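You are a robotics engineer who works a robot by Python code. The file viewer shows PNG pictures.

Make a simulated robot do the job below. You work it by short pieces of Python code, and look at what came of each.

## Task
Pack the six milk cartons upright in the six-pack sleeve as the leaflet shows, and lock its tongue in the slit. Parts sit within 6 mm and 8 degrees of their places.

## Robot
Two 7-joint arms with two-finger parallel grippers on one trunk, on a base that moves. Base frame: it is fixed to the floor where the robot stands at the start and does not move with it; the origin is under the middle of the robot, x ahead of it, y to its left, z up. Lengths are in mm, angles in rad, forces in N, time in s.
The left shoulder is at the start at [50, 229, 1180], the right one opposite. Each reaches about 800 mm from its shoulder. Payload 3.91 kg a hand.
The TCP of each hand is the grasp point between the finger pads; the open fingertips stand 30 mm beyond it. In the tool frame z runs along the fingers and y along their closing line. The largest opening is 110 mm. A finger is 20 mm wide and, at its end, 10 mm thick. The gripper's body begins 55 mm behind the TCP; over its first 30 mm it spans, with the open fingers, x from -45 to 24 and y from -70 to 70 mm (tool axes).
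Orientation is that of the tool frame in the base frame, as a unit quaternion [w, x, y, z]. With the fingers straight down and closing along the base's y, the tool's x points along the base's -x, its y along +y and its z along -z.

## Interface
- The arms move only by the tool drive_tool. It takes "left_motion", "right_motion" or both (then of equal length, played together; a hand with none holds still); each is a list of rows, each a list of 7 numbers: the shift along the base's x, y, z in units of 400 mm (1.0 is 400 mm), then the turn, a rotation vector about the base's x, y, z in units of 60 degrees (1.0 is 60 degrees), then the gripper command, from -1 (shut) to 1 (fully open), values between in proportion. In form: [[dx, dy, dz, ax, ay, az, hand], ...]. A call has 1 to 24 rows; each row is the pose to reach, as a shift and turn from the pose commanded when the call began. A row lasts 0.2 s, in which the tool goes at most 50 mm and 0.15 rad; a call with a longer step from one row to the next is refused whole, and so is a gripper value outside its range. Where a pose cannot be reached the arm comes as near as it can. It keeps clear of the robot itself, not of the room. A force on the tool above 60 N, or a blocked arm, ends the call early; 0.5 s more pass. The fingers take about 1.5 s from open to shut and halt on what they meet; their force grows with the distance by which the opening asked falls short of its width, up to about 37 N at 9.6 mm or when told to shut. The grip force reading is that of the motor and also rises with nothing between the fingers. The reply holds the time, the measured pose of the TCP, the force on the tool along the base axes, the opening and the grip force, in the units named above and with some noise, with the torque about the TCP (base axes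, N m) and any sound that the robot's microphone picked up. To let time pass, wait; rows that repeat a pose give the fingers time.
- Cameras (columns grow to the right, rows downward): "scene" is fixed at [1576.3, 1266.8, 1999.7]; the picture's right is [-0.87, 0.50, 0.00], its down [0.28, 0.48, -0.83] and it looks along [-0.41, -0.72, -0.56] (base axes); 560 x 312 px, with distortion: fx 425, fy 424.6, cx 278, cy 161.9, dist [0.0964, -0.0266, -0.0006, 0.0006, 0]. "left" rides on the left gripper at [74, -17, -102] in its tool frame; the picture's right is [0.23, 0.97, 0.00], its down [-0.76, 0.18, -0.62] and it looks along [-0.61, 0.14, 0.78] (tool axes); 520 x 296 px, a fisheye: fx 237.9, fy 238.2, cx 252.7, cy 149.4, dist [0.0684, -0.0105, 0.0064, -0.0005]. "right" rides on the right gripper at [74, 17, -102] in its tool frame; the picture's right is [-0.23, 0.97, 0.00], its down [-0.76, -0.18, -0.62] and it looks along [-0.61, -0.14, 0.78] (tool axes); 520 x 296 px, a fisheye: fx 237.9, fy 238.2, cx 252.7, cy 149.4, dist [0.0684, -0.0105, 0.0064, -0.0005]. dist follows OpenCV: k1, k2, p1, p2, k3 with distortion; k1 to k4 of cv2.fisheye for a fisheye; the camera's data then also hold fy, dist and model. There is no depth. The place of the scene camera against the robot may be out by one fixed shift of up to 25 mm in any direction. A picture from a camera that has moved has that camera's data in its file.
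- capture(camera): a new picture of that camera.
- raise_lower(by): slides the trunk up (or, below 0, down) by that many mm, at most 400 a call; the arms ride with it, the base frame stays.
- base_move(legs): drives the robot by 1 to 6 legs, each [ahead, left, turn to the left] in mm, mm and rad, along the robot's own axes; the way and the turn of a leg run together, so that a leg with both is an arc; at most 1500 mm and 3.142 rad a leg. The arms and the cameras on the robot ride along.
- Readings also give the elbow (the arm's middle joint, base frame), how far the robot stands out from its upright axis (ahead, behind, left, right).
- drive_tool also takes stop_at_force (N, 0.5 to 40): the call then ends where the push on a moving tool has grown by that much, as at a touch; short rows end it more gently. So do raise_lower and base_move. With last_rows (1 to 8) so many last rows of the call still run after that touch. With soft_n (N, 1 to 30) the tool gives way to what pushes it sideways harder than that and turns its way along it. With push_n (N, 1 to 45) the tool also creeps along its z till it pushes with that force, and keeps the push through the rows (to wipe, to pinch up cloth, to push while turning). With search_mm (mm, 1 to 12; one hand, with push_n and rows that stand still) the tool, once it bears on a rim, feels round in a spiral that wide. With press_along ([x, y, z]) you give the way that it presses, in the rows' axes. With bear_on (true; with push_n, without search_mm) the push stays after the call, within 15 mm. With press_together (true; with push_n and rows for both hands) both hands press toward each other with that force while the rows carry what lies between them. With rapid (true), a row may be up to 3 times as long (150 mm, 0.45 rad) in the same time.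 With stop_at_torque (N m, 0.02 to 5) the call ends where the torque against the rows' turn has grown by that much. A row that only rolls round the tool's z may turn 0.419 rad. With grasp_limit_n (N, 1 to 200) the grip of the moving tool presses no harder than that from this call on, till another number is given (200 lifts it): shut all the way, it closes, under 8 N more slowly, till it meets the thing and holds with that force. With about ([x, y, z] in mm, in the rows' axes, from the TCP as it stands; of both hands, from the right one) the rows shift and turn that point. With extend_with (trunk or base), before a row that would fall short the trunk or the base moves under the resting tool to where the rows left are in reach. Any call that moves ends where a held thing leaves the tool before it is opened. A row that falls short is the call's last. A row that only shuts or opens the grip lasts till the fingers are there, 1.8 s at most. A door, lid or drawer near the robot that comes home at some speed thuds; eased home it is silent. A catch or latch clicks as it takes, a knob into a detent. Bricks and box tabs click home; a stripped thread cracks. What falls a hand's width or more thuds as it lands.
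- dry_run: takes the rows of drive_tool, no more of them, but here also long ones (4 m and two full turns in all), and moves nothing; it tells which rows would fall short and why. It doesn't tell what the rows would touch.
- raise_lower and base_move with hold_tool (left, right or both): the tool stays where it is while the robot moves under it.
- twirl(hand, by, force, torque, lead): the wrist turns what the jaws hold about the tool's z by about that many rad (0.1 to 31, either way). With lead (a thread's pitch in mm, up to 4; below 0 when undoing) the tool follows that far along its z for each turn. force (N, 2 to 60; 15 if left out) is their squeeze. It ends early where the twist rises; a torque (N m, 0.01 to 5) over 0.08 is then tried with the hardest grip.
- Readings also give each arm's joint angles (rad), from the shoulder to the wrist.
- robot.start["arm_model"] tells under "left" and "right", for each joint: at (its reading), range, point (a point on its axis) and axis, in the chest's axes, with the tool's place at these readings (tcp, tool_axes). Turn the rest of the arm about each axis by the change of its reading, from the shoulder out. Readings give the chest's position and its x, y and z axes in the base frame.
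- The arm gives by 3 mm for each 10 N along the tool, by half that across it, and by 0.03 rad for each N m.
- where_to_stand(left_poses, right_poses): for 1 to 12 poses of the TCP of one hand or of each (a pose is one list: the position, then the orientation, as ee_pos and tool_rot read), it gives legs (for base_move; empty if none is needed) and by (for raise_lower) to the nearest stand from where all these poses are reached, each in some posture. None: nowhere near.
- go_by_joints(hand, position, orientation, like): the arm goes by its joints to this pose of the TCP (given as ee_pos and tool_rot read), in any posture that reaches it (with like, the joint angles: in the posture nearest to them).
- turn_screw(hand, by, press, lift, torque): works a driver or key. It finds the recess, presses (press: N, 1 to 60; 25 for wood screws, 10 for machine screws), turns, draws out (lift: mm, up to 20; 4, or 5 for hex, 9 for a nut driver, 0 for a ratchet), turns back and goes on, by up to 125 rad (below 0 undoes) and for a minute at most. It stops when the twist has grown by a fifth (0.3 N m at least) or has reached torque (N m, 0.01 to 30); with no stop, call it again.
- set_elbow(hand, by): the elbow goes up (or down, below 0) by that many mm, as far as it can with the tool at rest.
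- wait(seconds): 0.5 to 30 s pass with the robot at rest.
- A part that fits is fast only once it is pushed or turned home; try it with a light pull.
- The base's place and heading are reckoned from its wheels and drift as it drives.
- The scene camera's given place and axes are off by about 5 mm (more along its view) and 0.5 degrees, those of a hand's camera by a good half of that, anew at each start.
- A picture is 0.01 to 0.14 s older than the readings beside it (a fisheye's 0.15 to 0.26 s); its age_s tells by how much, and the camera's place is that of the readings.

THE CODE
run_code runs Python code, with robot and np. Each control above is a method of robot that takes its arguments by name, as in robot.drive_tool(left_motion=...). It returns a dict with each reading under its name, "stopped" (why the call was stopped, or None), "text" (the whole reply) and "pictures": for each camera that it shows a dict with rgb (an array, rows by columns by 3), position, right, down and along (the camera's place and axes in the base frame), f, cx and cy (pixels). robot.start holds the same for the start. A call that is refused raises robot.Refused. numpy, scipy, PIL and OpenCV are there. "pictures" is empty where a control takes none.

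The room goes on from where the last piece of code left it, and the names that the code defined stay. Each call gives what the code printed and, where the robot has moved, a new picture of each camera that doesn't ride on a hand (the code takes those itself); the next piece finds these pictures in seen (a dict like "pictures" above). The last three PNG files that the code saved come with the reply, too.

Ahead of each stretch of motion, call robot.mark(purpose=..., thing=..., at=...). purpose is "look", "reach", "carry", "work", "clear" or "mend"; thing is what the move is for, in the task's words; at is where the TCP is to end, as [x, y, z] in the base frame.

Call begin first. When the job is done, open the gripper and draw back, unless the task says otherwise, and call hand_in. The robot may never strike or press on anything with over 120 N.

Request:
begin()

```text
The code runs in /workdir/runs/start0.
time_s: 0.0
left_ee_pos: [463.8, 195.2, 1234.9]
left_tool_rot: [0.0, -0.001, 1.0, 0.0]
left_contact_force: [-0.5, 0.6, 0.4]
left_torque: [0.0, -0.02, 0.03]
left_width: 110.2
left_finger_force: 0.1
left_joint angles: [2.0, 0.635, -1.41, 1.457, -1.246, 2.011, -2.218]
left_elbow: [288.2, 395.4, 1293.6]
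right_ee_pos: [308.0, -168.5, 1213.0]
right_tool_rot: [-0.002, -0.001, 1.0, 0.001]
right_contact_force: [1.0, 0.4, -0.6]
right_torque: [0.01, 0.01, 0.02]
right_width: 109.9
right_finger_force: 0.2
right_joint angles: [1.904, 0.773, -1.131, 2.063, -0.99, 2.011, -1.662]
right_elbow: [268.5, -432.5, 1263.0]
trunk travel left (down, up): [-400.0, 103.0]
robot x, y, heading: [-0.6, -0.4, 0.001]
stands out: [511.0, 295.0, 464.0, 501.0]
chest position: [0.8, -0.4, 1180.2]
chest axes: [[1.0, 0.0, 0.0], [0.0, 1.0, 0.0], [0.0, 0.0, 1.0]]
at 0 s; pictures: scene
```

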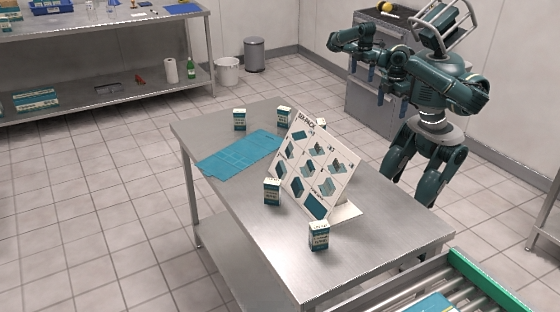

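```python
import numpy as np, cv2, json
from PIL import Image
print(robot.start.keys())
print(robot.start.get('text'))
print(json.dumps(robot.start['arm_model'],default=str))
def save(p,name,s=2):
    im=Image.fromarray(np.asarray(p['rgb']).astype(np.uint8))
    im=im.resize((im.width*s,im.height*s),Image.LANCZOS); im.save(name)
P={}
for c in ['scene','left','right']:
    r=robot.capture(camera=c); p=r['pictures'][c]; P[c]=p
    print({k:v for k,v in p.items() if k!='rgb'})
    save(p,c+'.png',3 if c=='scene' else 2)
```

```text
dict_keys(['stopped', 'text', 'time_s', 'left_ee_pos', 'left_tool_rot', 'left_contact_force', 'left_torque', 'left_width', 'left_finger_force', 'left_joint angles', 'left_elbow', 'right_ee_pos', 'right_tool_rot', 'right_contact_force', 'right_torque', 'right_width', 'right_finger_force', 'right_joint angles', 'right_elbow', 'trunk travel left (down, up)', 'robot x, y, heading', 'stands out', 'chest position', 'chest axes', 'pictures', 'arm_model'])
time_s: 0.0
left_ee_pos: [463.8, 195.2, 1234.9]
left_tool_rot: [0.0, -0.001, 1.0, 0.0]
left_contact_force: [-0.5, 0.6, 0.4]
left_torque: [0.0, -0.02, 0.03]
left_width: 110.2
left_finger_force: 0.1
left_joint angles: [2.0, 0.635, -1.41, 1.457, -1.246, 2.011, -2.218]
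left_elbow: [288.2, 395.4, 1293.6]
right_ee_pos: [308.0, -168.5, 1213.0]
right_tool_rot: [-0.002, -0.001, 1.0, 0.001]
right_contact_force: [1.0, 0.4, -0.6]
right_torque: [0.01, 0.01, 0.02]
right_width: 109.9
right_finger_force: 0.2
right_joint angles: [1.904, 0.773, -1.131, 2.063, -0.99, 2.011, -1.662]
right_elbow: [268.5, -432.5, 1263.0]
trunk travel left (down, up): [-400.0, 103.0]
robot x, y, heading: [-0.6, -0.4, 0.001]
stands out: [511.0, 295.0, 464.0, 501.0]
chest position: [0.8, -0.4, 1180.2]
chest axes: [[1.0, 0.0, 0.0], [0.0, 1.0, 0.0], [0.0, 0.0, 1.0]]
{"left": {"at": [2.00085, 0.636, -1.41023, 1.45648, -1.24564, 2.00992, -2.21814], "range": [[-1.15192, 2.96706], [-0.40143, 2.56563], [-2.56563, 2.56563], [0.03491, 2.51327], [-2.86234, 2.86234], [-2.00713, 2.00713], [-3.00197, 3.00197]], "point": [[50.0, 164.6, 0.0], [50.0, 229.0, 0.0], [118.0, 284.2, 31.2], [286.0, 397.3, 111.8], [351.9, 341.6, 158.4], [463.5, 194.5, 245.2], [463.5, 194.5, 190.2]], "axis": [[0.0, -1.0, 0.0], [-0.4169, 0.0, 0.909], [-0.7312, -0.594, -0.3354], [0.4979, -0.1287, -0.8576], [-0.5466, 0.7212, -0.4255], [0.7971, 0.6039, -0.0005], [0.0001, 0.0006, 1.0]], "slides": [false, false, false, false, false, false, false], "tcp": [463.4, 194.4, 55.2], "tool_axes": [[-1.0, -0.0011, 0.0001], [-0.0011, 1.0, -0.0006], [-0.0001, -0.0006, -1.0]]}, "right": {"at": [1.90398, 0.77388, -1.13028, 2.0635, -0.99013, 2.00992, -1.66208], "range": [[-1.15192, 2.96706], [-0.40143, 2.56563], [-2.56563, 2.56563], [0.03491, 2.51327], [-2.86234, 2.86234], [-2.00713, 2.00713], [-3.00197, 3.00197]], "point": [[50.0, -164.6, 0.0], [50.0, -229.0, 0.0], [112.9, -294.0, 21.8], [268.7, -432.7, 84.7], [292.9, -352.5, 135.6], [310.0, -168.7, 222.6], [309.9, -168.6, 167.6]], "axis": [[0.0, -1.0, 0.0], [0.3271, 0.0, -0.945],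 [0.6759, -0.6989, 0.234], [-0.5775, -0.305, 0.7572], [0.0837, 0.9006, 0.4266], [-0.9958, 0.0916, 0.0019], [-0.0017, 0.0017, -1.0]], "slides": [false, false, false, false, false, false, false], "tcp": [309.7, -168.4, 32.6], "tool_axes": [[-1.0, 0.0005, 0.0017], [0.0005, 1.0, 0.0017], [-0.0017, 0.0017, -1.0]]}}
{'position': array([1576.3, 1266.8, 1999.7]), 'right': array([-0.8661,  0.4999,  0.    ]), 'down': array([ 0.279 ,  0.4834, -0.8297]), 'along': array([-0.4148, -0.7186, -0.5582]), 'f': 425.0, 'cx': 278.0, 'cy': 161.9, 'fy': 424.6, 'dist': array([ 0.0964, -0.0266, -0.0006,  0.0006,  0.    ]), 'model': 'radial', 'age_s': 0.117}
{'position': array([ 390.1,  176.1, 1337.9]), 'right': array([-2.269e-01,  9.739e-01,  8.000e-04]), 'down': array([0.7618, 0.177 , 0.6232]), 'along': array([ 0.6068,  0.142 , -0.7821]), 'f': 237.9, 'cx': 252.7, 'cy': 149.4, 'fy': 238.2, 'dist': array([ 0.0684, -0.0105,  0.0064, -0.0005]), 'model': 'fisheye', 'age_s': 0.203}
{'position': array([ 236.1, -151.2, 1315.3]), 'right': array([0.2279, 0.9736, 0.0031]), 'down': array([ 0.7631, -0.1805,  0.6206]), 'along': array([ 0.6048, -0.1392, -0.7841]), 'f': 237.9, 'cx': 252.7, 'cy': 149.4, 'fy': 238.2, 'dist': array([ 0.0684, -0.0105,  0.0064, -0.0005]), 'model': 'fisheye', 'age_s': 0.229}
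at 0 s; pictures: scene.png, left.png, right.png
```

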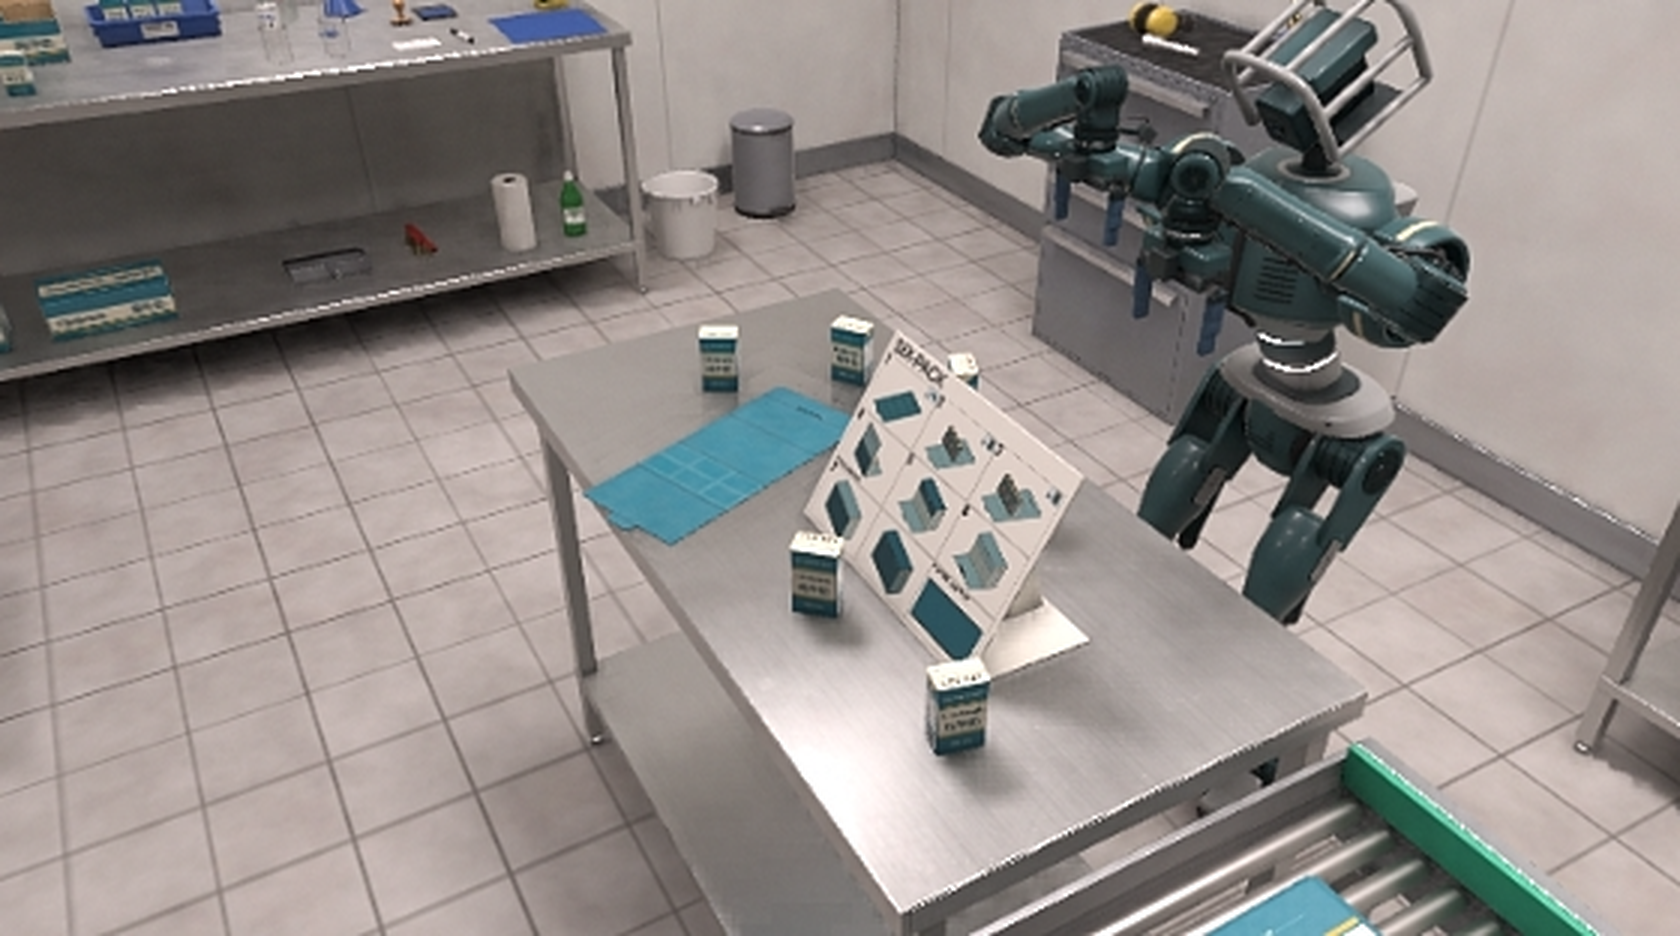

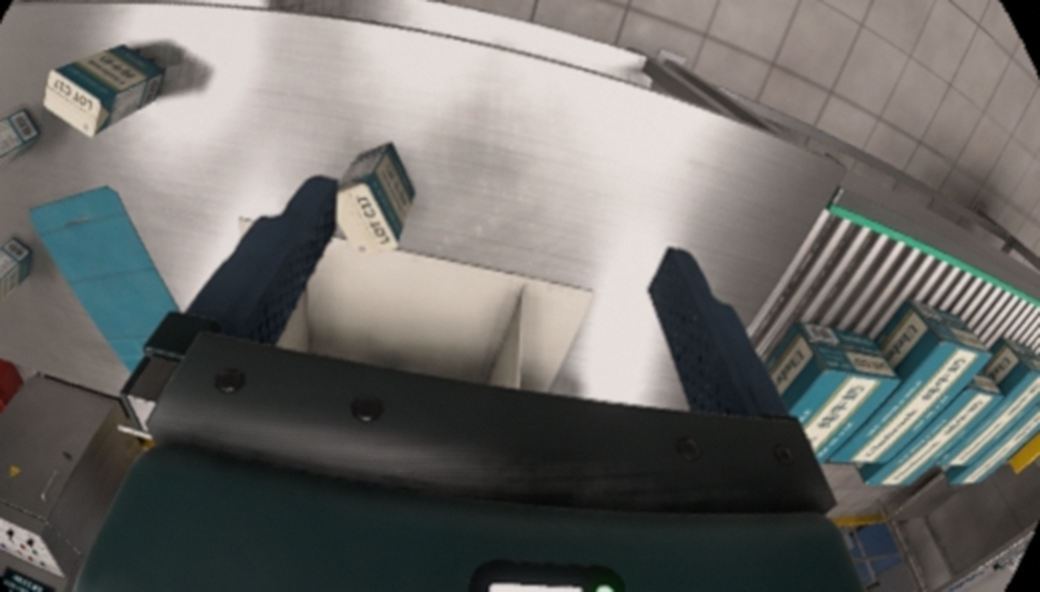

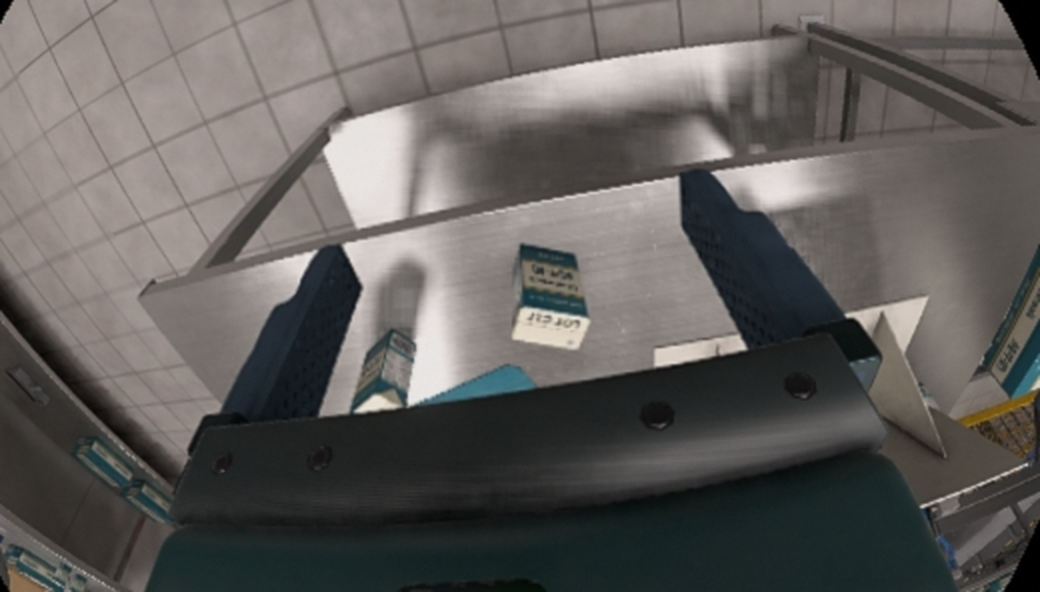

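```python
def avg(c,n=8):
    ps=[robot.capture(camera=c)['pictures'][c] for _ in range(n)]
    p=dict(ps[-1]); p['rgb']=np.mean([q['rgb'].astype(float) for q in ps],0); return p
S0=avg('scene',12)
def crop(p,box,name,s=8):
    a=np.clip(np.asarray(p['rgb']),0,255).astype(np.uint8)
    x0,y0,x1,y1=box
    im=Image.fromarray(a[y0:y1,x0:x1]); im=im.resize((im.width*s,im.height*s),Image.BICUBIC); im.save(name)
crop(S0,(255,100,375,230),'a.png',9)
crop(S0,(185,95,340,195),'b.png',9)
```

```text
at 0 s; pictures: a.png, b.png
```

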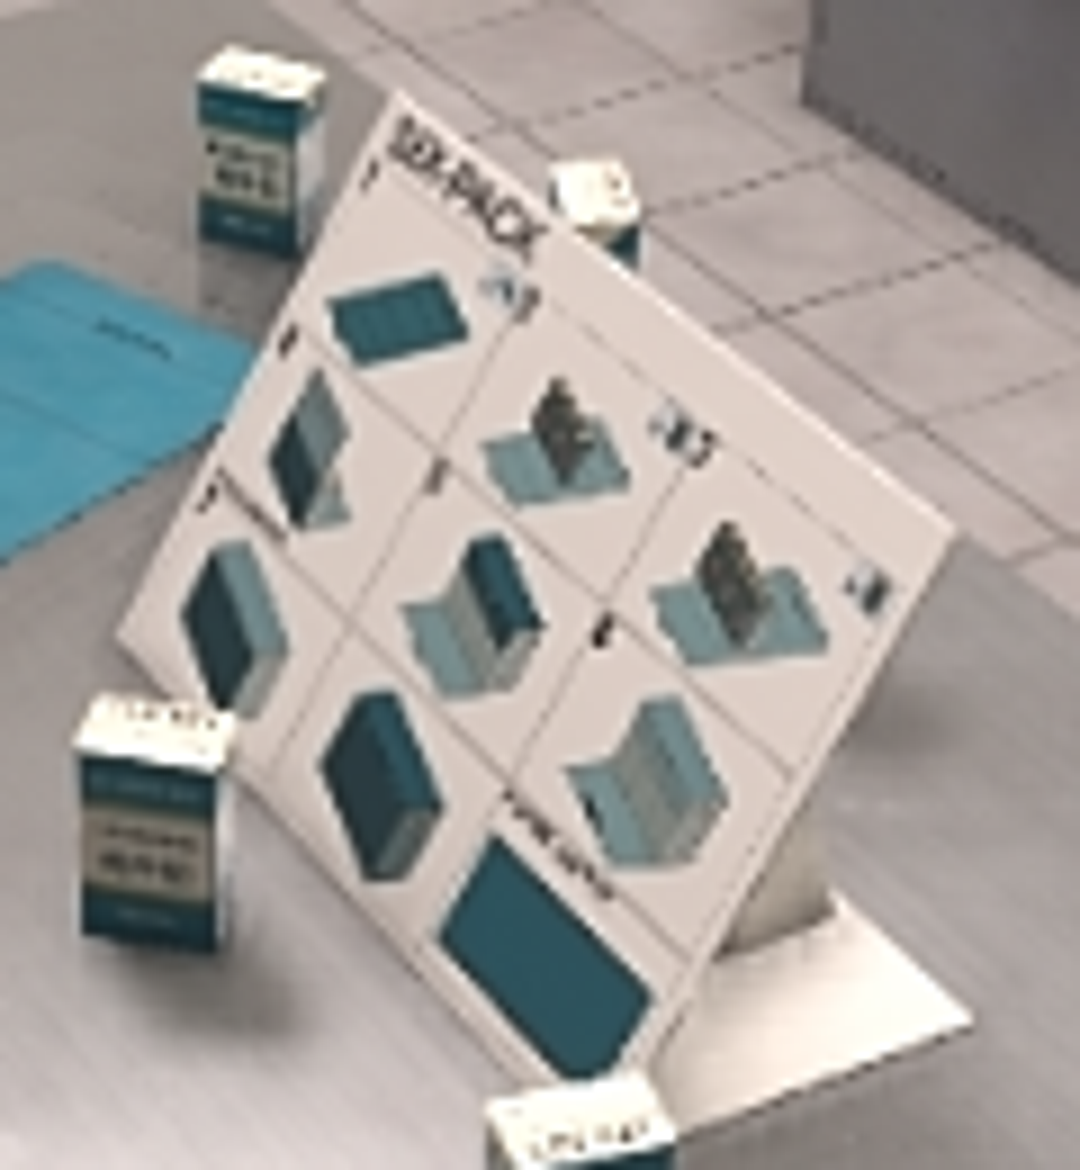

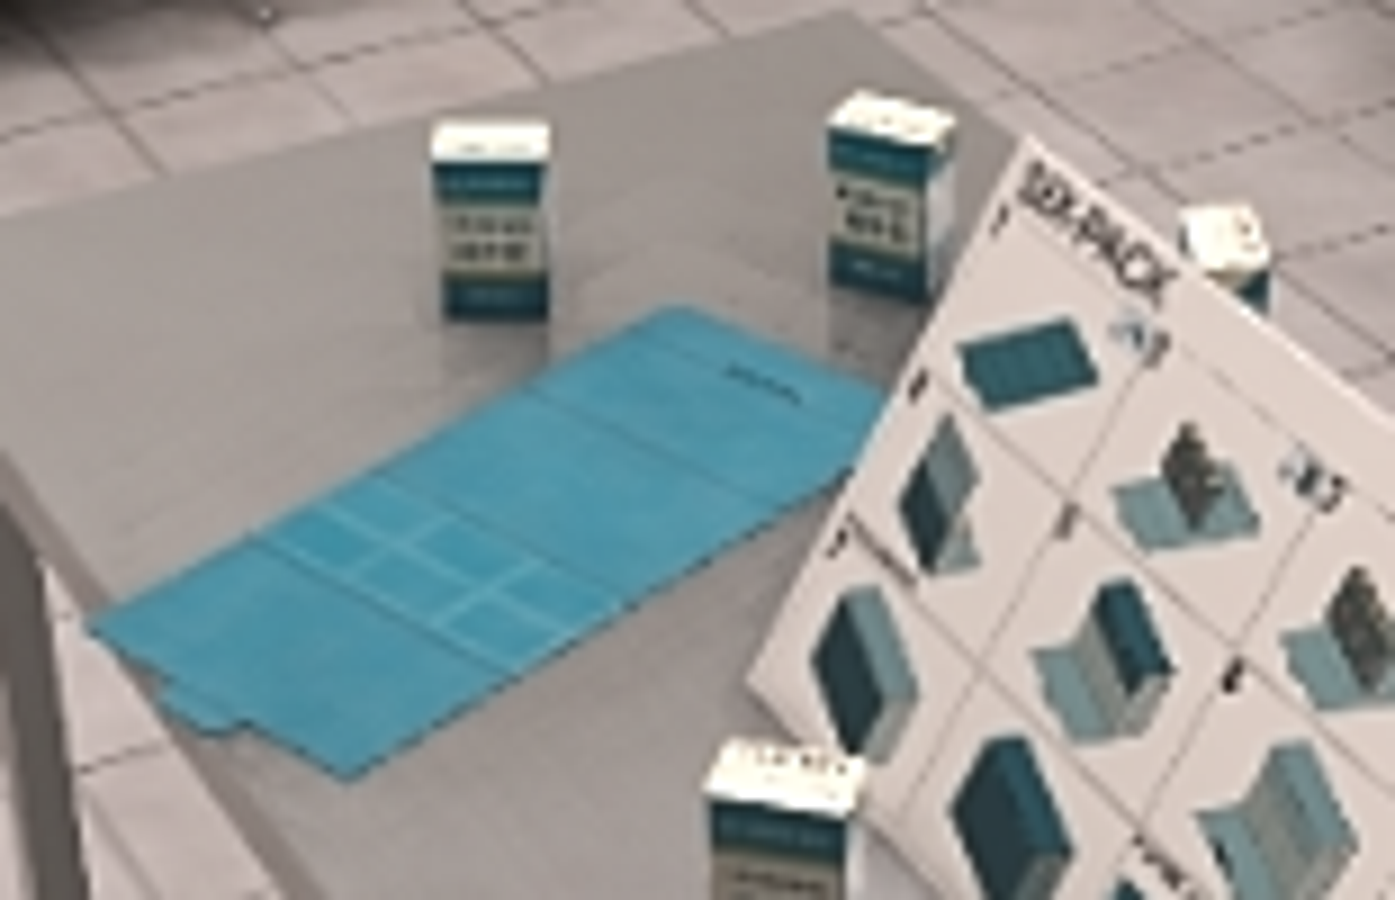

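```python
from scipy.spatial.transform import Rotation as Rot
from scipy.optimize import least_squares
np.set_printoptions(precision=2,suppress=True,linewidth=150)
def KD(p):
    K=np.array([[p['f'],0,p['cx']],[0,p.get('fy',p['f']),p['cy']],[0,0,1.]]); return K,np.array(p['dist'],float)
def Rm(p):
    R=np.array([p['right'],p['down'],p['along']],float); u,s,vt=np.linalg.svd(R); return u@vt
def ray(p,uv):
    K,D=KD(p); uv=np.array(uv,float).reshape(-1,1,2)
    if p['model']=='fisheye': n=cv2.fisheye.undistortPoints(uv,K,D.reshape(4,1))
    else: n=cv2.undistortPoints(uv,K,D)
    n=n.reshape(-1,2); d=np.c_[n,np.ones(len(n))]@Rm(p); return d/np.linalg.norm(d,axis=1)[:,None]
def proj(p,X):
    K,D=KD(p); X=np.array(X,float).reshape(-1,3); c=(X-np.array(p['position']))@Rm(p).T
    if p['model']=='fisheye':
        r=np.hypot(c[:,0],c[:,1]); th=np.arctan2(r,c[:,2]); td=th*(1+D[0]*th**2+D[1]*th**4+D[2]*th**6+D[3]*th**8)
        s=td/np.maximum(r,1e-9); return np.c_[K[0,0]*c[:,0]*s+K[0,2],K[1,1]*c[:,1]*s+K[1,2]]
    return cv2.projectPoints(c,np.zeros(3),np.zeros(3),K,D)[0].reshape(-1,2)
def onz(p,uv,z):
    d=ray(p,uv); o=np.array(p['position'],float); return o+d*((z-o[2])/d[:,2])[:,None]
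def tri(obs):
    A=np.zeros((3,3));b=np.zeros(3)
    for p,uv in obs:
        d=ray(p,uv)[0]; M=np.eye(3)-np.outer(d,d); A+=M; b+=M@np.array(p['position'])
    X=np.linalg.solve(A,b); return X,[proj(p,X)[0]-np.array(uv) for p,uv in obs]
def cp(box,s,x,y): return ((x+.5)/s-.5+box[0],(y+.5)/s-.5+box[1])
L0=avg('left',6);R0=avg('right',6)
b=(255,100)
src=np.float32([cp(b,9,398,90),cp(b,9,957,525),cp(b,9,600,1160),cp(b,9,115,640)])
H=cv2.getPerspectiveTransform(src,np.float32([[20,20],[1220,20],[1220,1020],[20,1020]]))
w=cv2.warpPerspective(S0['rgb'].astype(np.float32),H,(1240,1040),flags=cv2.INTER_LANCZOS4)
Image.fromarray(np.clip(w,0,255).astype(np.uint8)).save('a.png')
crop(L0,(0,0,260,200),'b.png',5)
crop(R0,(150,80,480,240),'c.png',4)
```

```text
at 0 s; pictures: a.png, b.png, c.png
```

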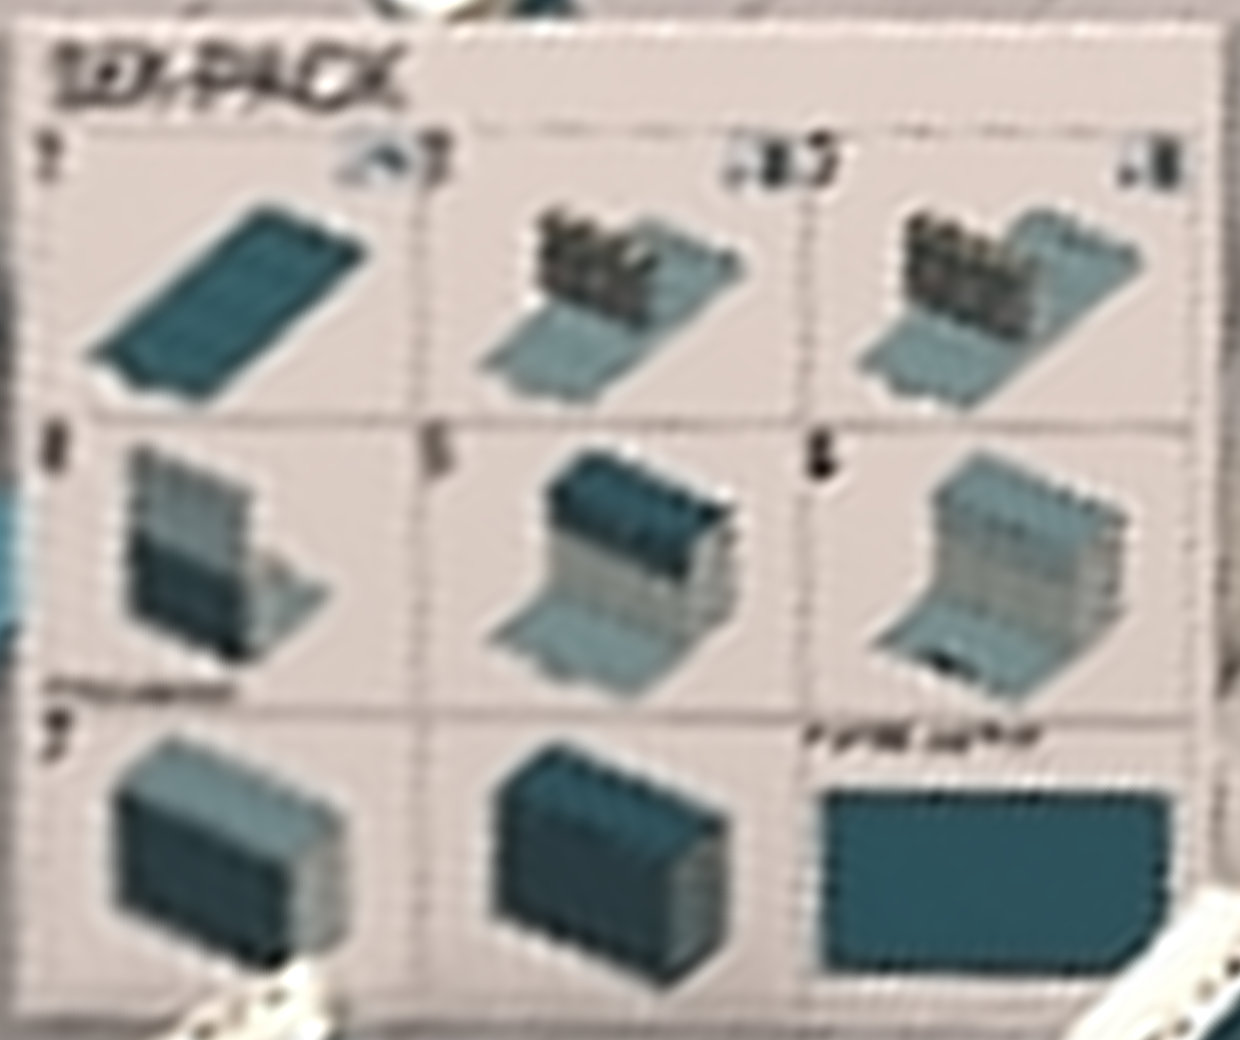

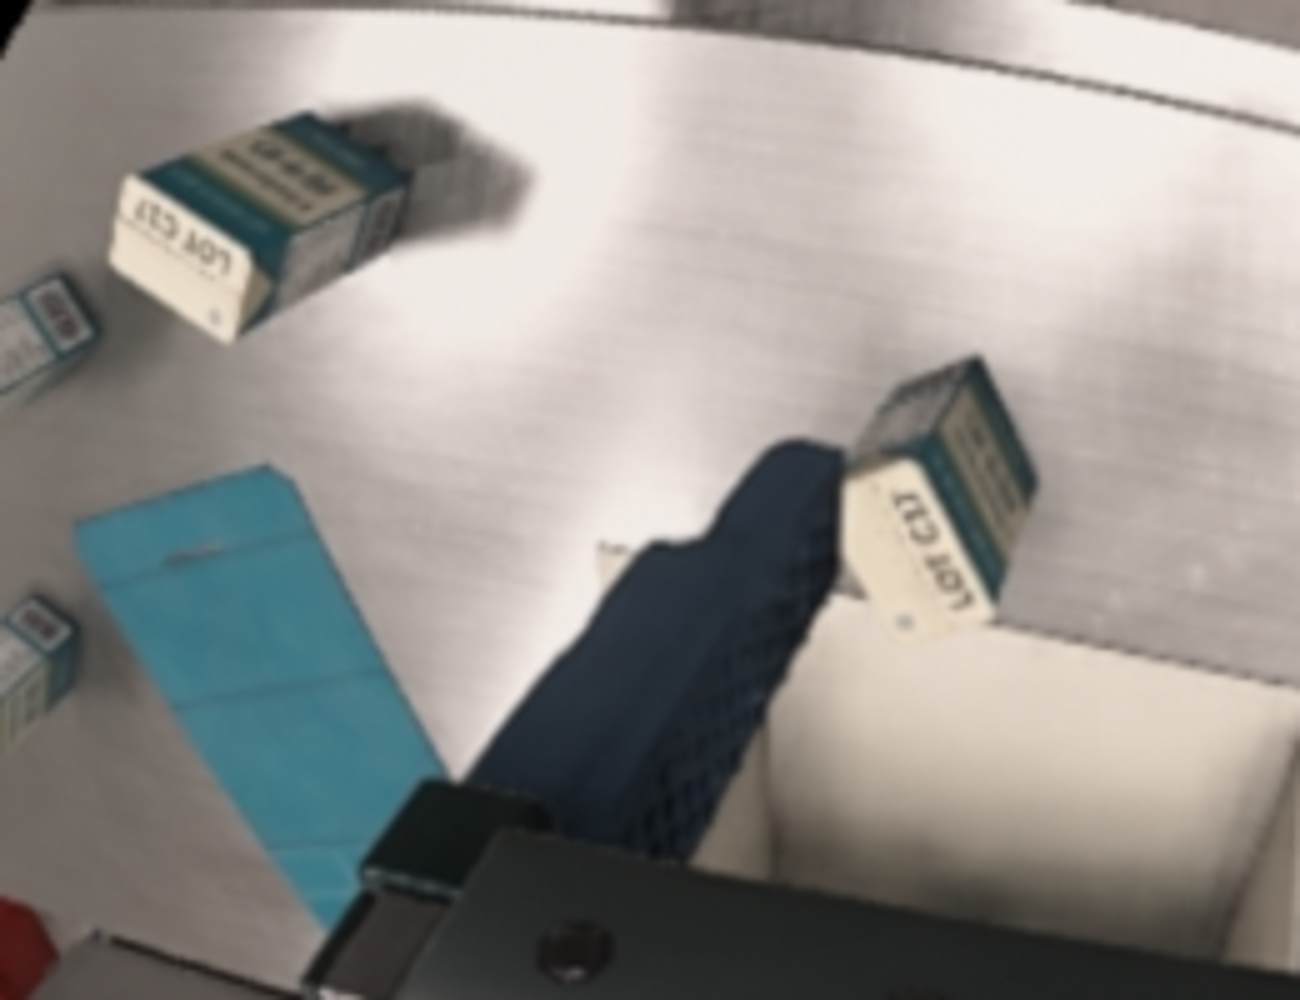

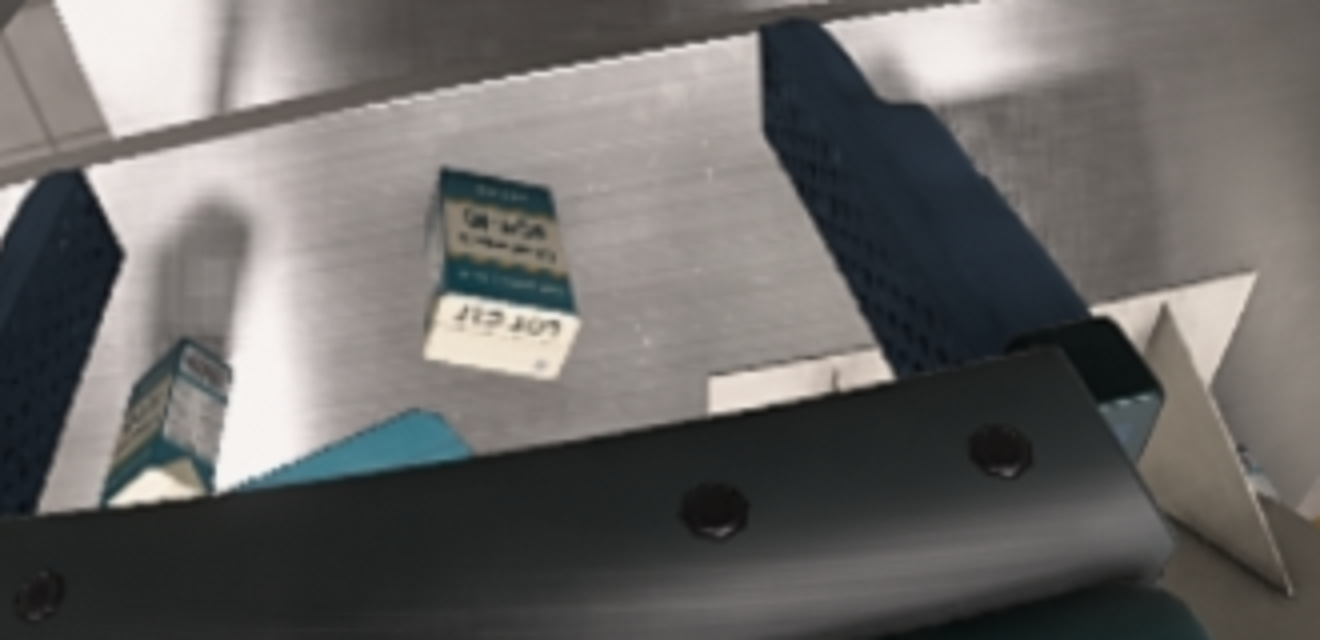

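```python
bL=(0,0);bR=(150,80);bS=(185,95)
l=lambda x,y:(L0,cp(bL,5,x,y)); r_=lambda x,y:(R0,cp(bR,4,x,y)); s=lambda x,y:(S0,cp(bS,9,x,y))
for n,o in {
 'c top1':[l(130,174),r_(440,294)],
 'c top2':[l(254,256),r_(580,316)],
 'c top3':[l(229,344),r_(556,380)],
 'c top4':[l(109,262),r_(424,358)],
 'c bot1':[l(311,112),r_(442,166)],
 'c bot2':[l(414,171),r_(550,187)],
 'flap corner':[l(268,464),r_(418,408)],
 'slit':[l(193,556),s(763,384)],
 'flap corner R':[l(76,522),s(668,303)],
 'top crease R':[l(175,708),s(522,389)],
 'base crease R':[l(272,852),s(368,471)],
 'table corner near R':[(R0,(70,148)),s(846,10)],
 'table corner near L':[(L0,(421,81)),(S0,(455,231))],
}.items():
    X,e=tri(o); print(n,X,np.round(e,1).tolist())
```

```text
c top1 [ 495.5  -198.93  996.01] [[0.6, -0.9], [-0.2, 1.1]]
c top2 [ 521.71 -140.83  997.75] [[0.9, -1.3], [-0.3, 1.4]]
c top3 [ 554.2  -156.37 1001.77] [[0.7, -1.0], [-0.2, 1.2]]
c top4 [ 527.16 -213.28 1000.34] [[0.6, -1.0], [-0.2, 1.1]]
c bot1 [ 495.9  -195.54  893.94] [[1.0, -1.5], [-0.3, 1.7]]
c bot2 [ 518.55 -142.04  896.83] [[0.7, -1.1], [-0.3, 1.3]]
flap corner [ 664.5  -247.19  898.6 ] [[0.9, -1.5], [-0.3, 1.6]]
slit [ 714.92 -302.    930.62] [[-3.5, 1.8], [0.9, 1.9]]
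flap corner R [ 716.24 -406.99  923.48] [[-5.2, 2.6], [1.1, 3.0]]
top crease R [ 829.31 -365.68  926.47] [[-3.5, 1.9], [0.9, 2.3]]
base crease R [ 935.79 -331.04  925.59] [[-3.2, 2.0], [1.0, 2.3]]
table corner near R [ 438.05 -684.32  925.99] [[-4.1, 4.8], [1.2, 2.6]]
table corner near L [448.72 574.63 910.88] [[5.3, -1.6], [-3.6, 0.7]]
at 0 s; pictures: none, as the robot has not moved
```

```python
pts={'c top1':([l(130,174),r_(440,294)],'top'),
 'c top2':([l(254,256),r_(580,316)],'top'),
 'c top3':([l(229,344),r_(556,380)],'top'),
 'c top4':([l(109,262),r_(424,358)],'top'),
 'c bot1':([l(311,112),r_(442,166)],'tab'),
 'c bot2':([l(414,171),r_(550,187)],'tab'),
 'flap corner':([l(268,464),r_(418,408)],'tab'),
 'slit':([l(193,556),s(763,384)],'tab'),
 'flap corner R':([l(76,522),s(668,303)],'tab'),
 'top crease R':([l(175,708),s(522,389)],'tab'),
 'base crease R':([l(272,852),s(368,471)],'tab'),
 'top crease L':([l(385,671),s(769,511)],'tab'),
 'table corner near R':([(R0,(70,148)),s(846,10)],'tab'),
 'table corner near L':([(L0,(421,81)),(S0,(455,231))],'tab')}
names=list(pts)
def adj(p,v):
    q=dict(p); R=Rot.from_rotvec(v[3:6]).as_matrix()
    q['position']=np.array(p['position'])+v[:3]
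    for k in ['right','down','along']: q[k]=R@np.array(p[k])
    return q
X0=np.array([tri(pts[n][0])[0] for n in names])
def res(v):
    cams={id(S0):adj(S0,v[0:6]),id(L0):adj(L0,v[6:12]),id(R0):adj(R0,v[12:18])}
    zt,h=v[18:20]; XY=v[20:].reshape(-1,2); out=[]
    for n,xy in zip(names,XY):
        X=[*xy,zt+(h if pts[n][1]=='top' else 0)]
        for p,uv in pts[n][0]: out+=list((proj(cams[id(p)],X)[0]-uv)/0.6)
    out+=list(v[0:3]/15)+list(v[3:6]/0.009)+list(v[6:9]/3)+list(v[9:12]/.007)+list(v[12:15]/3)+list(v[15:18]/.007)
    return np.array(out)
sol=least_squares(res,np.r_[np.zeros(18),900,105,X0[:,:2].ravel()],x_scale='jac')
v=sol.x; print(v[:20].round(4).tolist(),sol.cost)
for n,xy in zip(names,v[20:].reshape(-1,2)): print(n,xy)
Sc=adj(S0,v[:6]); ZT=v[18]
def topview(p,z,xr,yr,res=1.0):
    xs=np.arange(xr[1],xr[0],-res); ys=np.arange(yr[1],yr[0],-res)
    XX,YY=np.meshgrid(xs,ys,indexing='ij'); uv=proj(p,np.c_[XX.ravel(),YY.ravel(),np.full(XX.size,z)]).reshape(*XX.shape,2).astype(np.float32)
    return np.clip(cv2.remap(np.asarray(p['rgb']).astype(np.float32),uv[...,0],uv[...,1],cv2.INTER_CUBIC),0,255).astype(np.uint8)
def grid(im,xr,yr,res,step=100):
    im=im.copy()
    for x in np.arange(np.ceil(xr[0]/step)*step,xr[1]+1,step):
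        r=int(round((xr[1]-x)/res)); cv2.line(im,(0,r),(12,r),(255,0,0),1); cv2.putText(im,str(int(x)),(14,r+4),0,.45,(255,0,0),1)
        for y in np.arange(np.ceil(yr[0]/step)*step,yr[1]+1,step):
            c=int(round((yr[1]-y)/res)); cv2.drawMarker(im,(c,r),(255,0,0),cv2.MARKER_CROSS,7)
    for y in np.arange(np.ceil(yr[0]/step)*step,yr[1]+1,step):
        c=int(round((yr[1]-y)/res)); cv2.putText(im,str(int(y)),(c-15,14),0,.45,(255,0,0),1)
    return im
xr,yr=(350,1250),(-750,750)
Image.fromarray(grid(topview(Sc,ZT,xr,yr),xr,yr,1)).save('a.png')
Image.fromarray(grid(topview(Sc,ZT+105,xr,yr),xr,yr,1)).save('b.png')
Image.fromarray(grid(topview(adj(L0,v[6:12]),ZT,xr,yr),xr,yr,1)).save('c.png')
```

```text
[10.1862, -4.6509, -18.1514, 0.0112, 0.0001, 0.0033, -0.8027, 0.8309, 1.8393, 0.0039, 0.0107, 0.0014, 0.3952, -0.6449, -1.1131, -0.0045, -0.0002, -0.001, 892.4189, 104.0844] 14.483213735511864
c top1 [ 492.85 -199.32]
c top2 [ 519.93 -141.9 ]
c top3 [ 554.74 -158.88]
c top4 [ 526.76 -215.58]
c bot1 [ 493.66 -196.68]
c bot2 [ 517.5  -143.89]
flap corner [ 665.52 -250.26]
slit [ 727.14 -320.7 ]
flap corner R [ 723.72 -417.79]
top crease R [ 842.21 -378.99]
base crease R [ 950.53 -340.61]
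top crease L [ 781.91 -204.42]
table corner near R [ 446.06 -706.5 ]
table corner near L [453.99 585.71]
at 0 s; pictures: a.png, b.png, c.png
```

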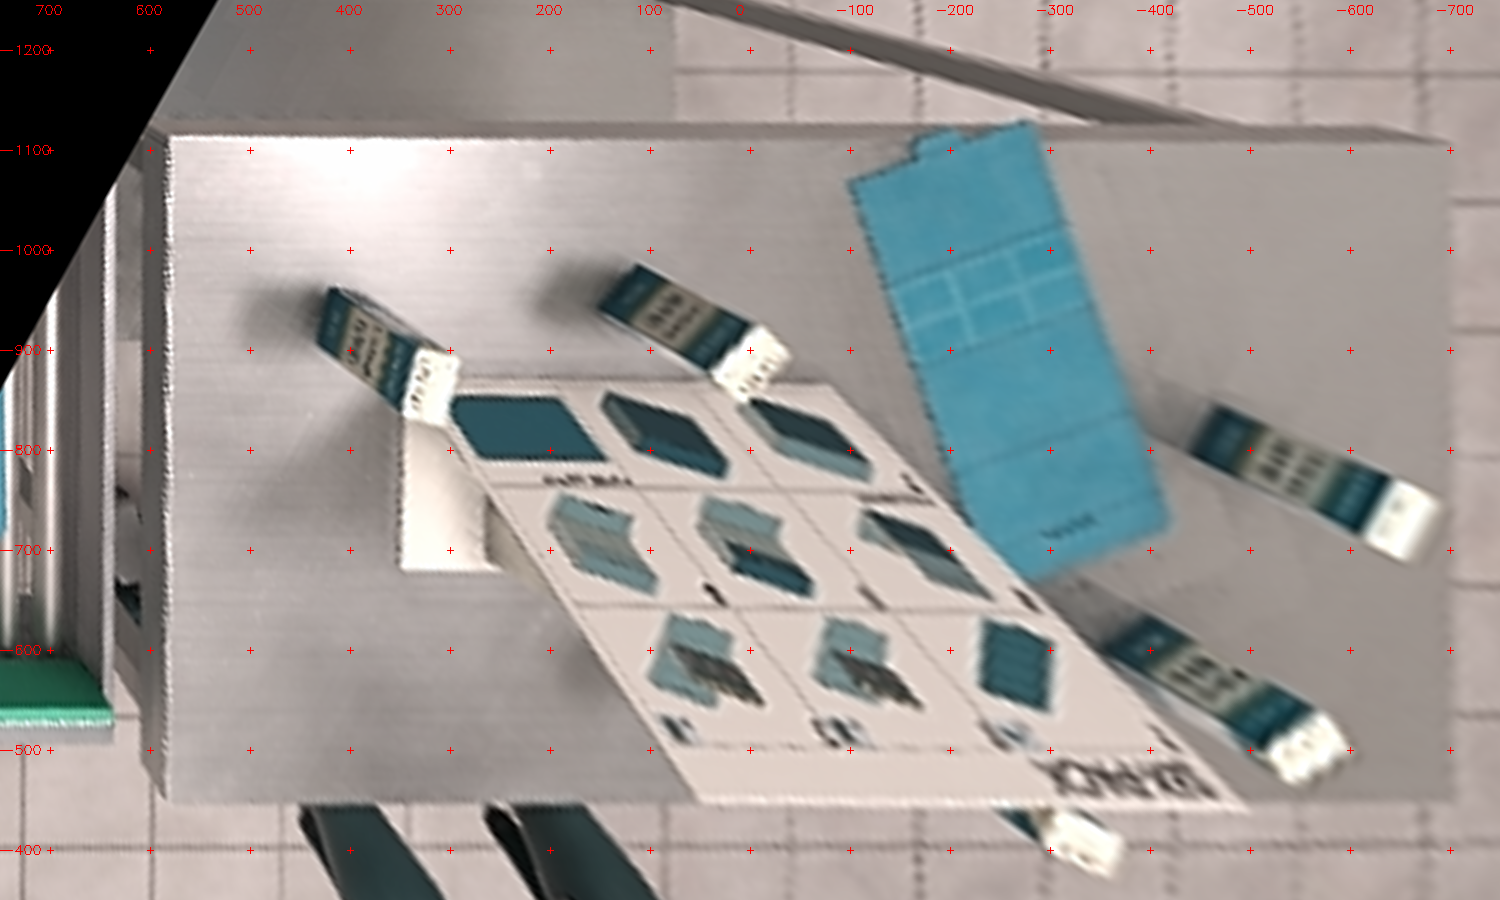

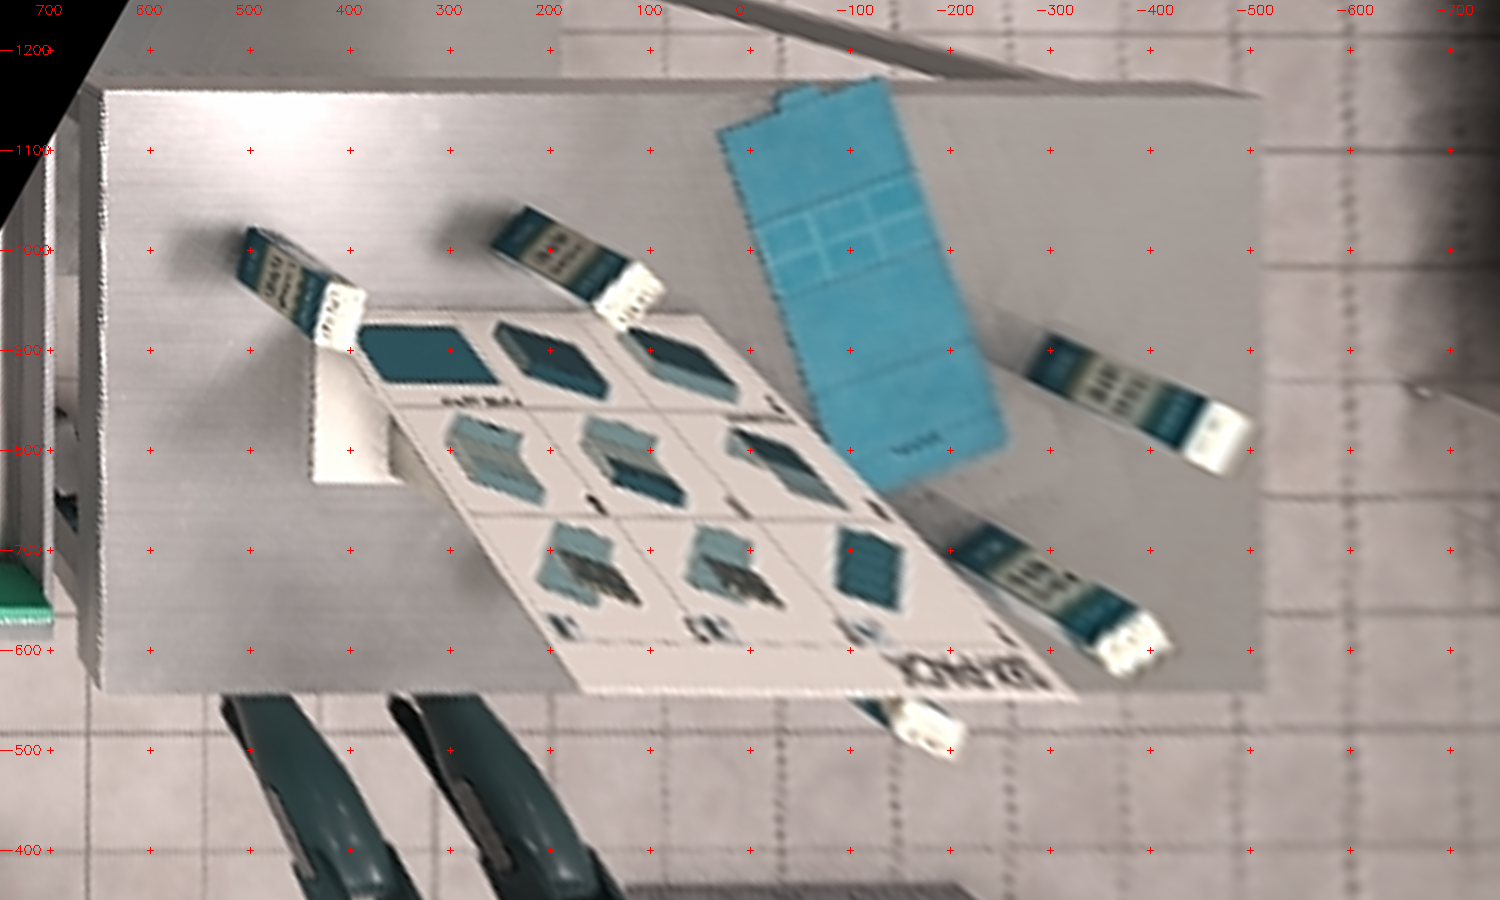

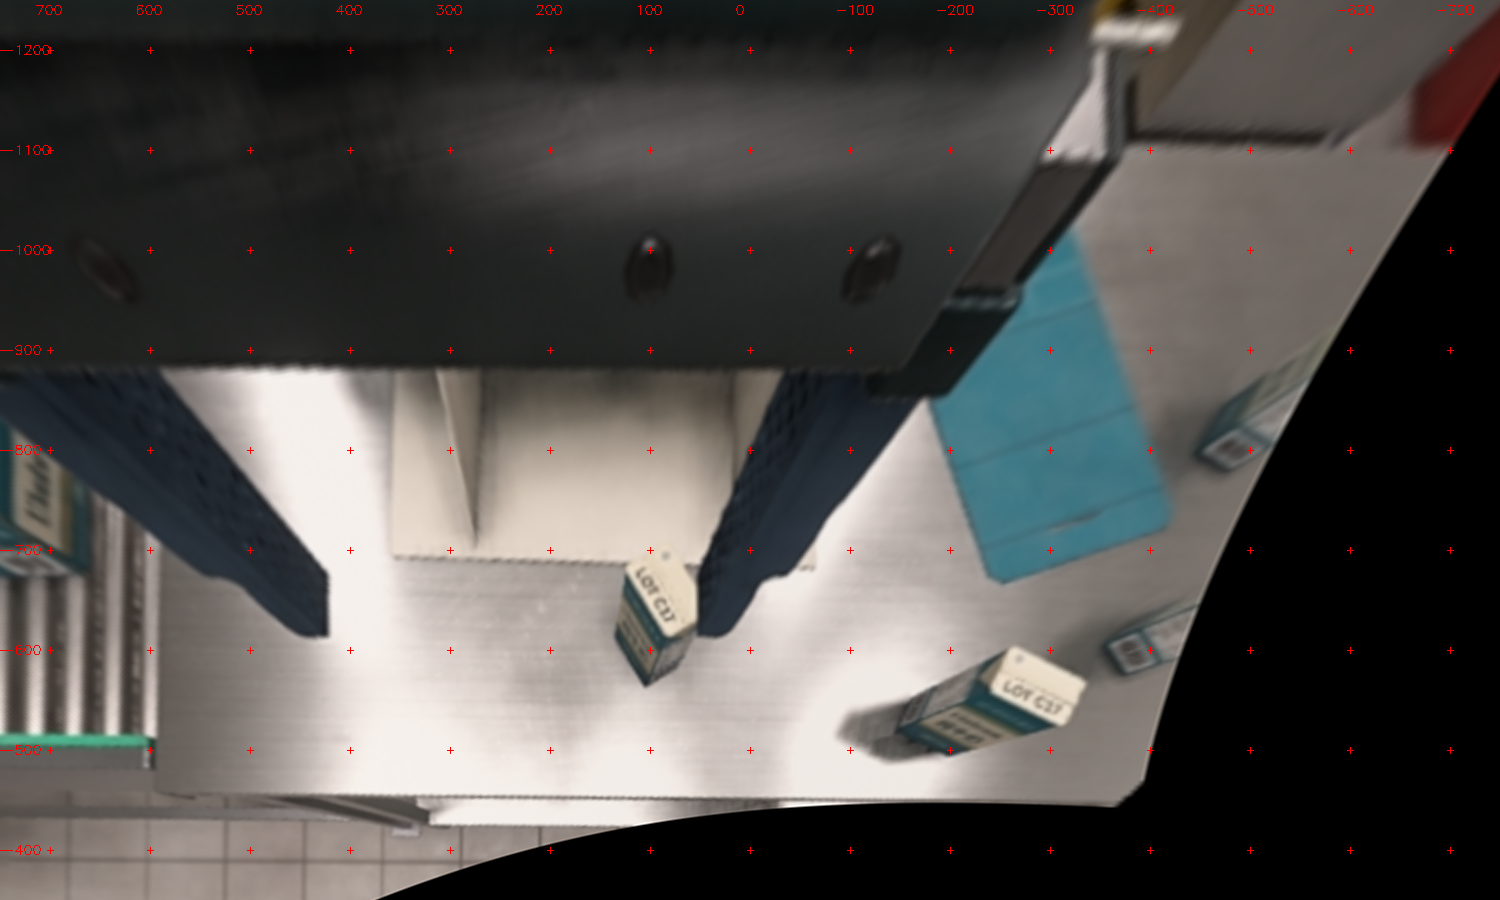

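```python
def Rdown(yaw=0,pitch=0):
    # fingers down, closing along y at yaw 0; pitch>0 points fingers ahead
    R0=np.array([[-1,0,0],[0,1,0],[0,0,-1.]])
    return Rot.from_euler('z',yaw,degrees=True).as_matrix()@Rot.from_euler('y',-pitch,degrees=True).as_matrix()@R0
def q_of(R):
    q=Rot.from_matrix(R).as_quat(); return [q[3],q[0],q[1],q[2]]
def R_of(q): return Rot.from_quat([q[1],q[2],q[3],q[0]]).as_matrix()
def pose(p,R): return [float(a) for a in p]+[float(a) for a in q_of(R)]
for name,p,R in [('A',(524,-179,975),Rdown(0)),('F',(812,-478,975),Rdown(0)),('x700',(700,-300,975),Rdown(0)),('x750',(750,-300,975),Rdown(0)),('x800',(800,-300,975),Rdown(0)),('x850',(850,-300,975),Rdown(0)),('x900',(900,-300,975),Rdown(0)),('base',(940,-245,975),Rdown(19)),('base t',(940,-245,975),Rdown(19,45)),('C',(955,113,975),Rdown(0)),('D',(935,402,975),Rdown(0))]:
    for h in ['right']:
        try:
            r=robot.where_to_stand(**{h+'_poses':[pose(p,R)]}); print(name,h,r['text'])
        except Exception as e: print(name,e)
crop(S0,(370,100,500,290),'a.png',5)
```

```text
A right legs: []
by: 0.0
F right legs: [[150.0, -225.0, 0.0], [0.0, 0.0, 1.047]]
by: 0.0
x700 right legs: [[150.0, 0.0, 0.0], [0.0, 0.0, 0.262]]
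by: 0.0
x750 right legs: [[150.0, -75.0, 0.0], [0.0, 0.0, 0.262]]
by: 0.0
x800 right legs: [[150.0, -75.0, 0.0], [0.0, 0.0, 0.524]]
by: 0.0
x850 right legs: [[150.0, -150.0, 0.0], [0.0, 0.0, 1.047]]
by: 0.0
x900 right legs: [[150.0, -150.0, 0.0], [0.0, 0.0, 1.047]]
by: 0.0
base right legs: [[150.0, -150.0, 0.0], [0.0, 0.0, 1.047]]
by: 0.0
base t right legs: [[150.0, -75.0, 0.0], [0.0, 0.0, 1.047]]
by: 0.0
C right legs: [[150.0, 75.0, 0.0], [0.0, 0.0, 1.571]]
by: 0.0
D right legs: [[150.0, 450.0, 0.0], [0.0, 0.0, 1.047]]
by: 0.0
at 0 s; pictures: scene, a.png
```

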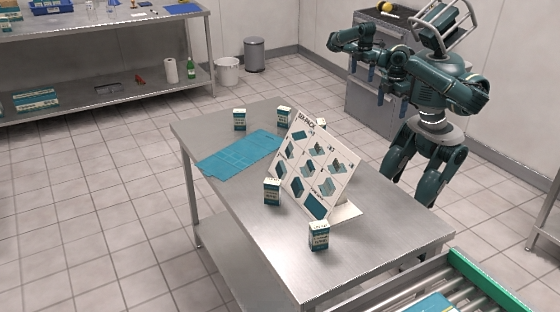

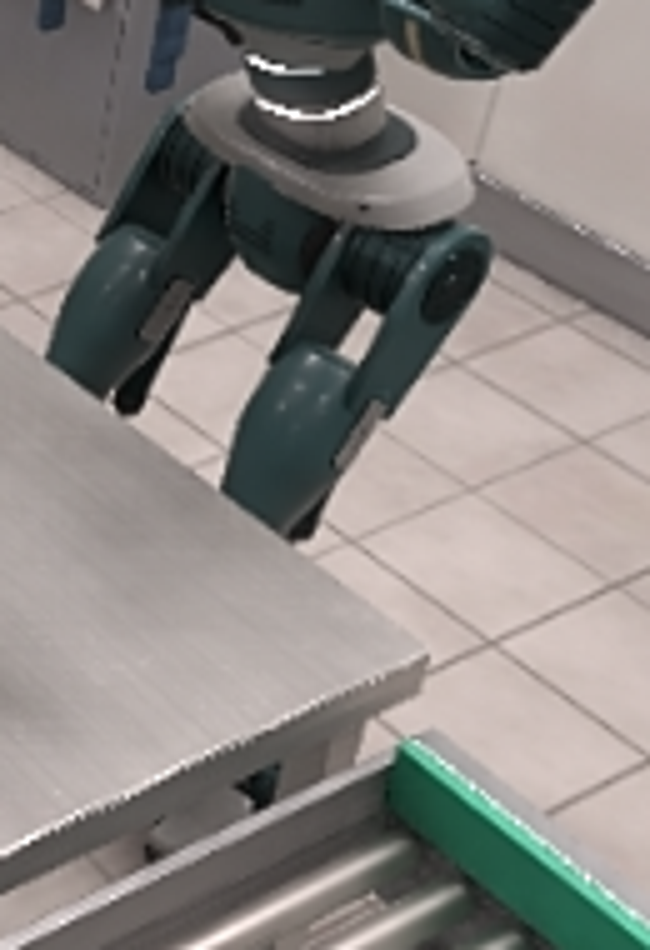

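```python
xr,yr=(-900,2600),(-3000,1200)
Image.fromarray(grid(topview(Sc,0,xr,yr,3),xr,yr,3,500)).save('a.png')
crop(L0,(0,150,130,296),'b.png',6)
AM=robot.start['arm_model']
def fk(h,q,full=False):
    m=AM[h]; T=np.eye(4); pts=[]
    for i in range(7):
        a=np.array(m['axis'][i]); a=a/np.linalg.norm(a); p=np.array(m['point'][i])
        pts.append(T[:3,:3]@p+T[:3,3])
        R=Rot.from_rotvec(a*(q[i]-m['at'][i])).as_matrix(); Ti=np.eye(4); Ti[:3,:3]=R; Ti[:3,3]=p-R@p; T=T@Ti
    tcp=T[:3,:3]@np.array(m['tcp'])+T[:3,3]; Rt=T[:3,:3]@np.array(m['tool_axes']).T
    return (tcp,Rt,np.array(pts)) if full else (tcp,Rt)
for h in ['left','right']:
    t,R,p=fk(h,AM[h]['at'],True); print(h,t,np.linalg.norm(p[3]-p[1]),np.linalg.norm(p[5]-p[3]))
    for j4 in [0.035,0.3,0.6,1.0,1.5,2.0,2.51]:
        q=np.array(AM[h]['at']); q[3]=j4; t,R,p=fk(h,q,True); print(j4,np.linalg.norm(p[5]-p[1]).round(0),end='; ')
    print()
```

```text
left [463.4 194.4  55.2] 310.67689003207175 300.7152307416437
0.035 611.0; 0.3 609.0; 0.6 595.0; 1.0 555.0; 1.5 474.0; 2.0 363.0; 2.51 228.0; 
right [ 309.7 -168.4   32.6] 310.6404191344069 300.69602591321353
0.035 611.0; 0.3 609.0; 0.6 595.0; 1.0 555.0; 1.5 474.0; 2.0 363.0; 2.51 228.0;
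at 0 s; pictures: a.png, b.png
```

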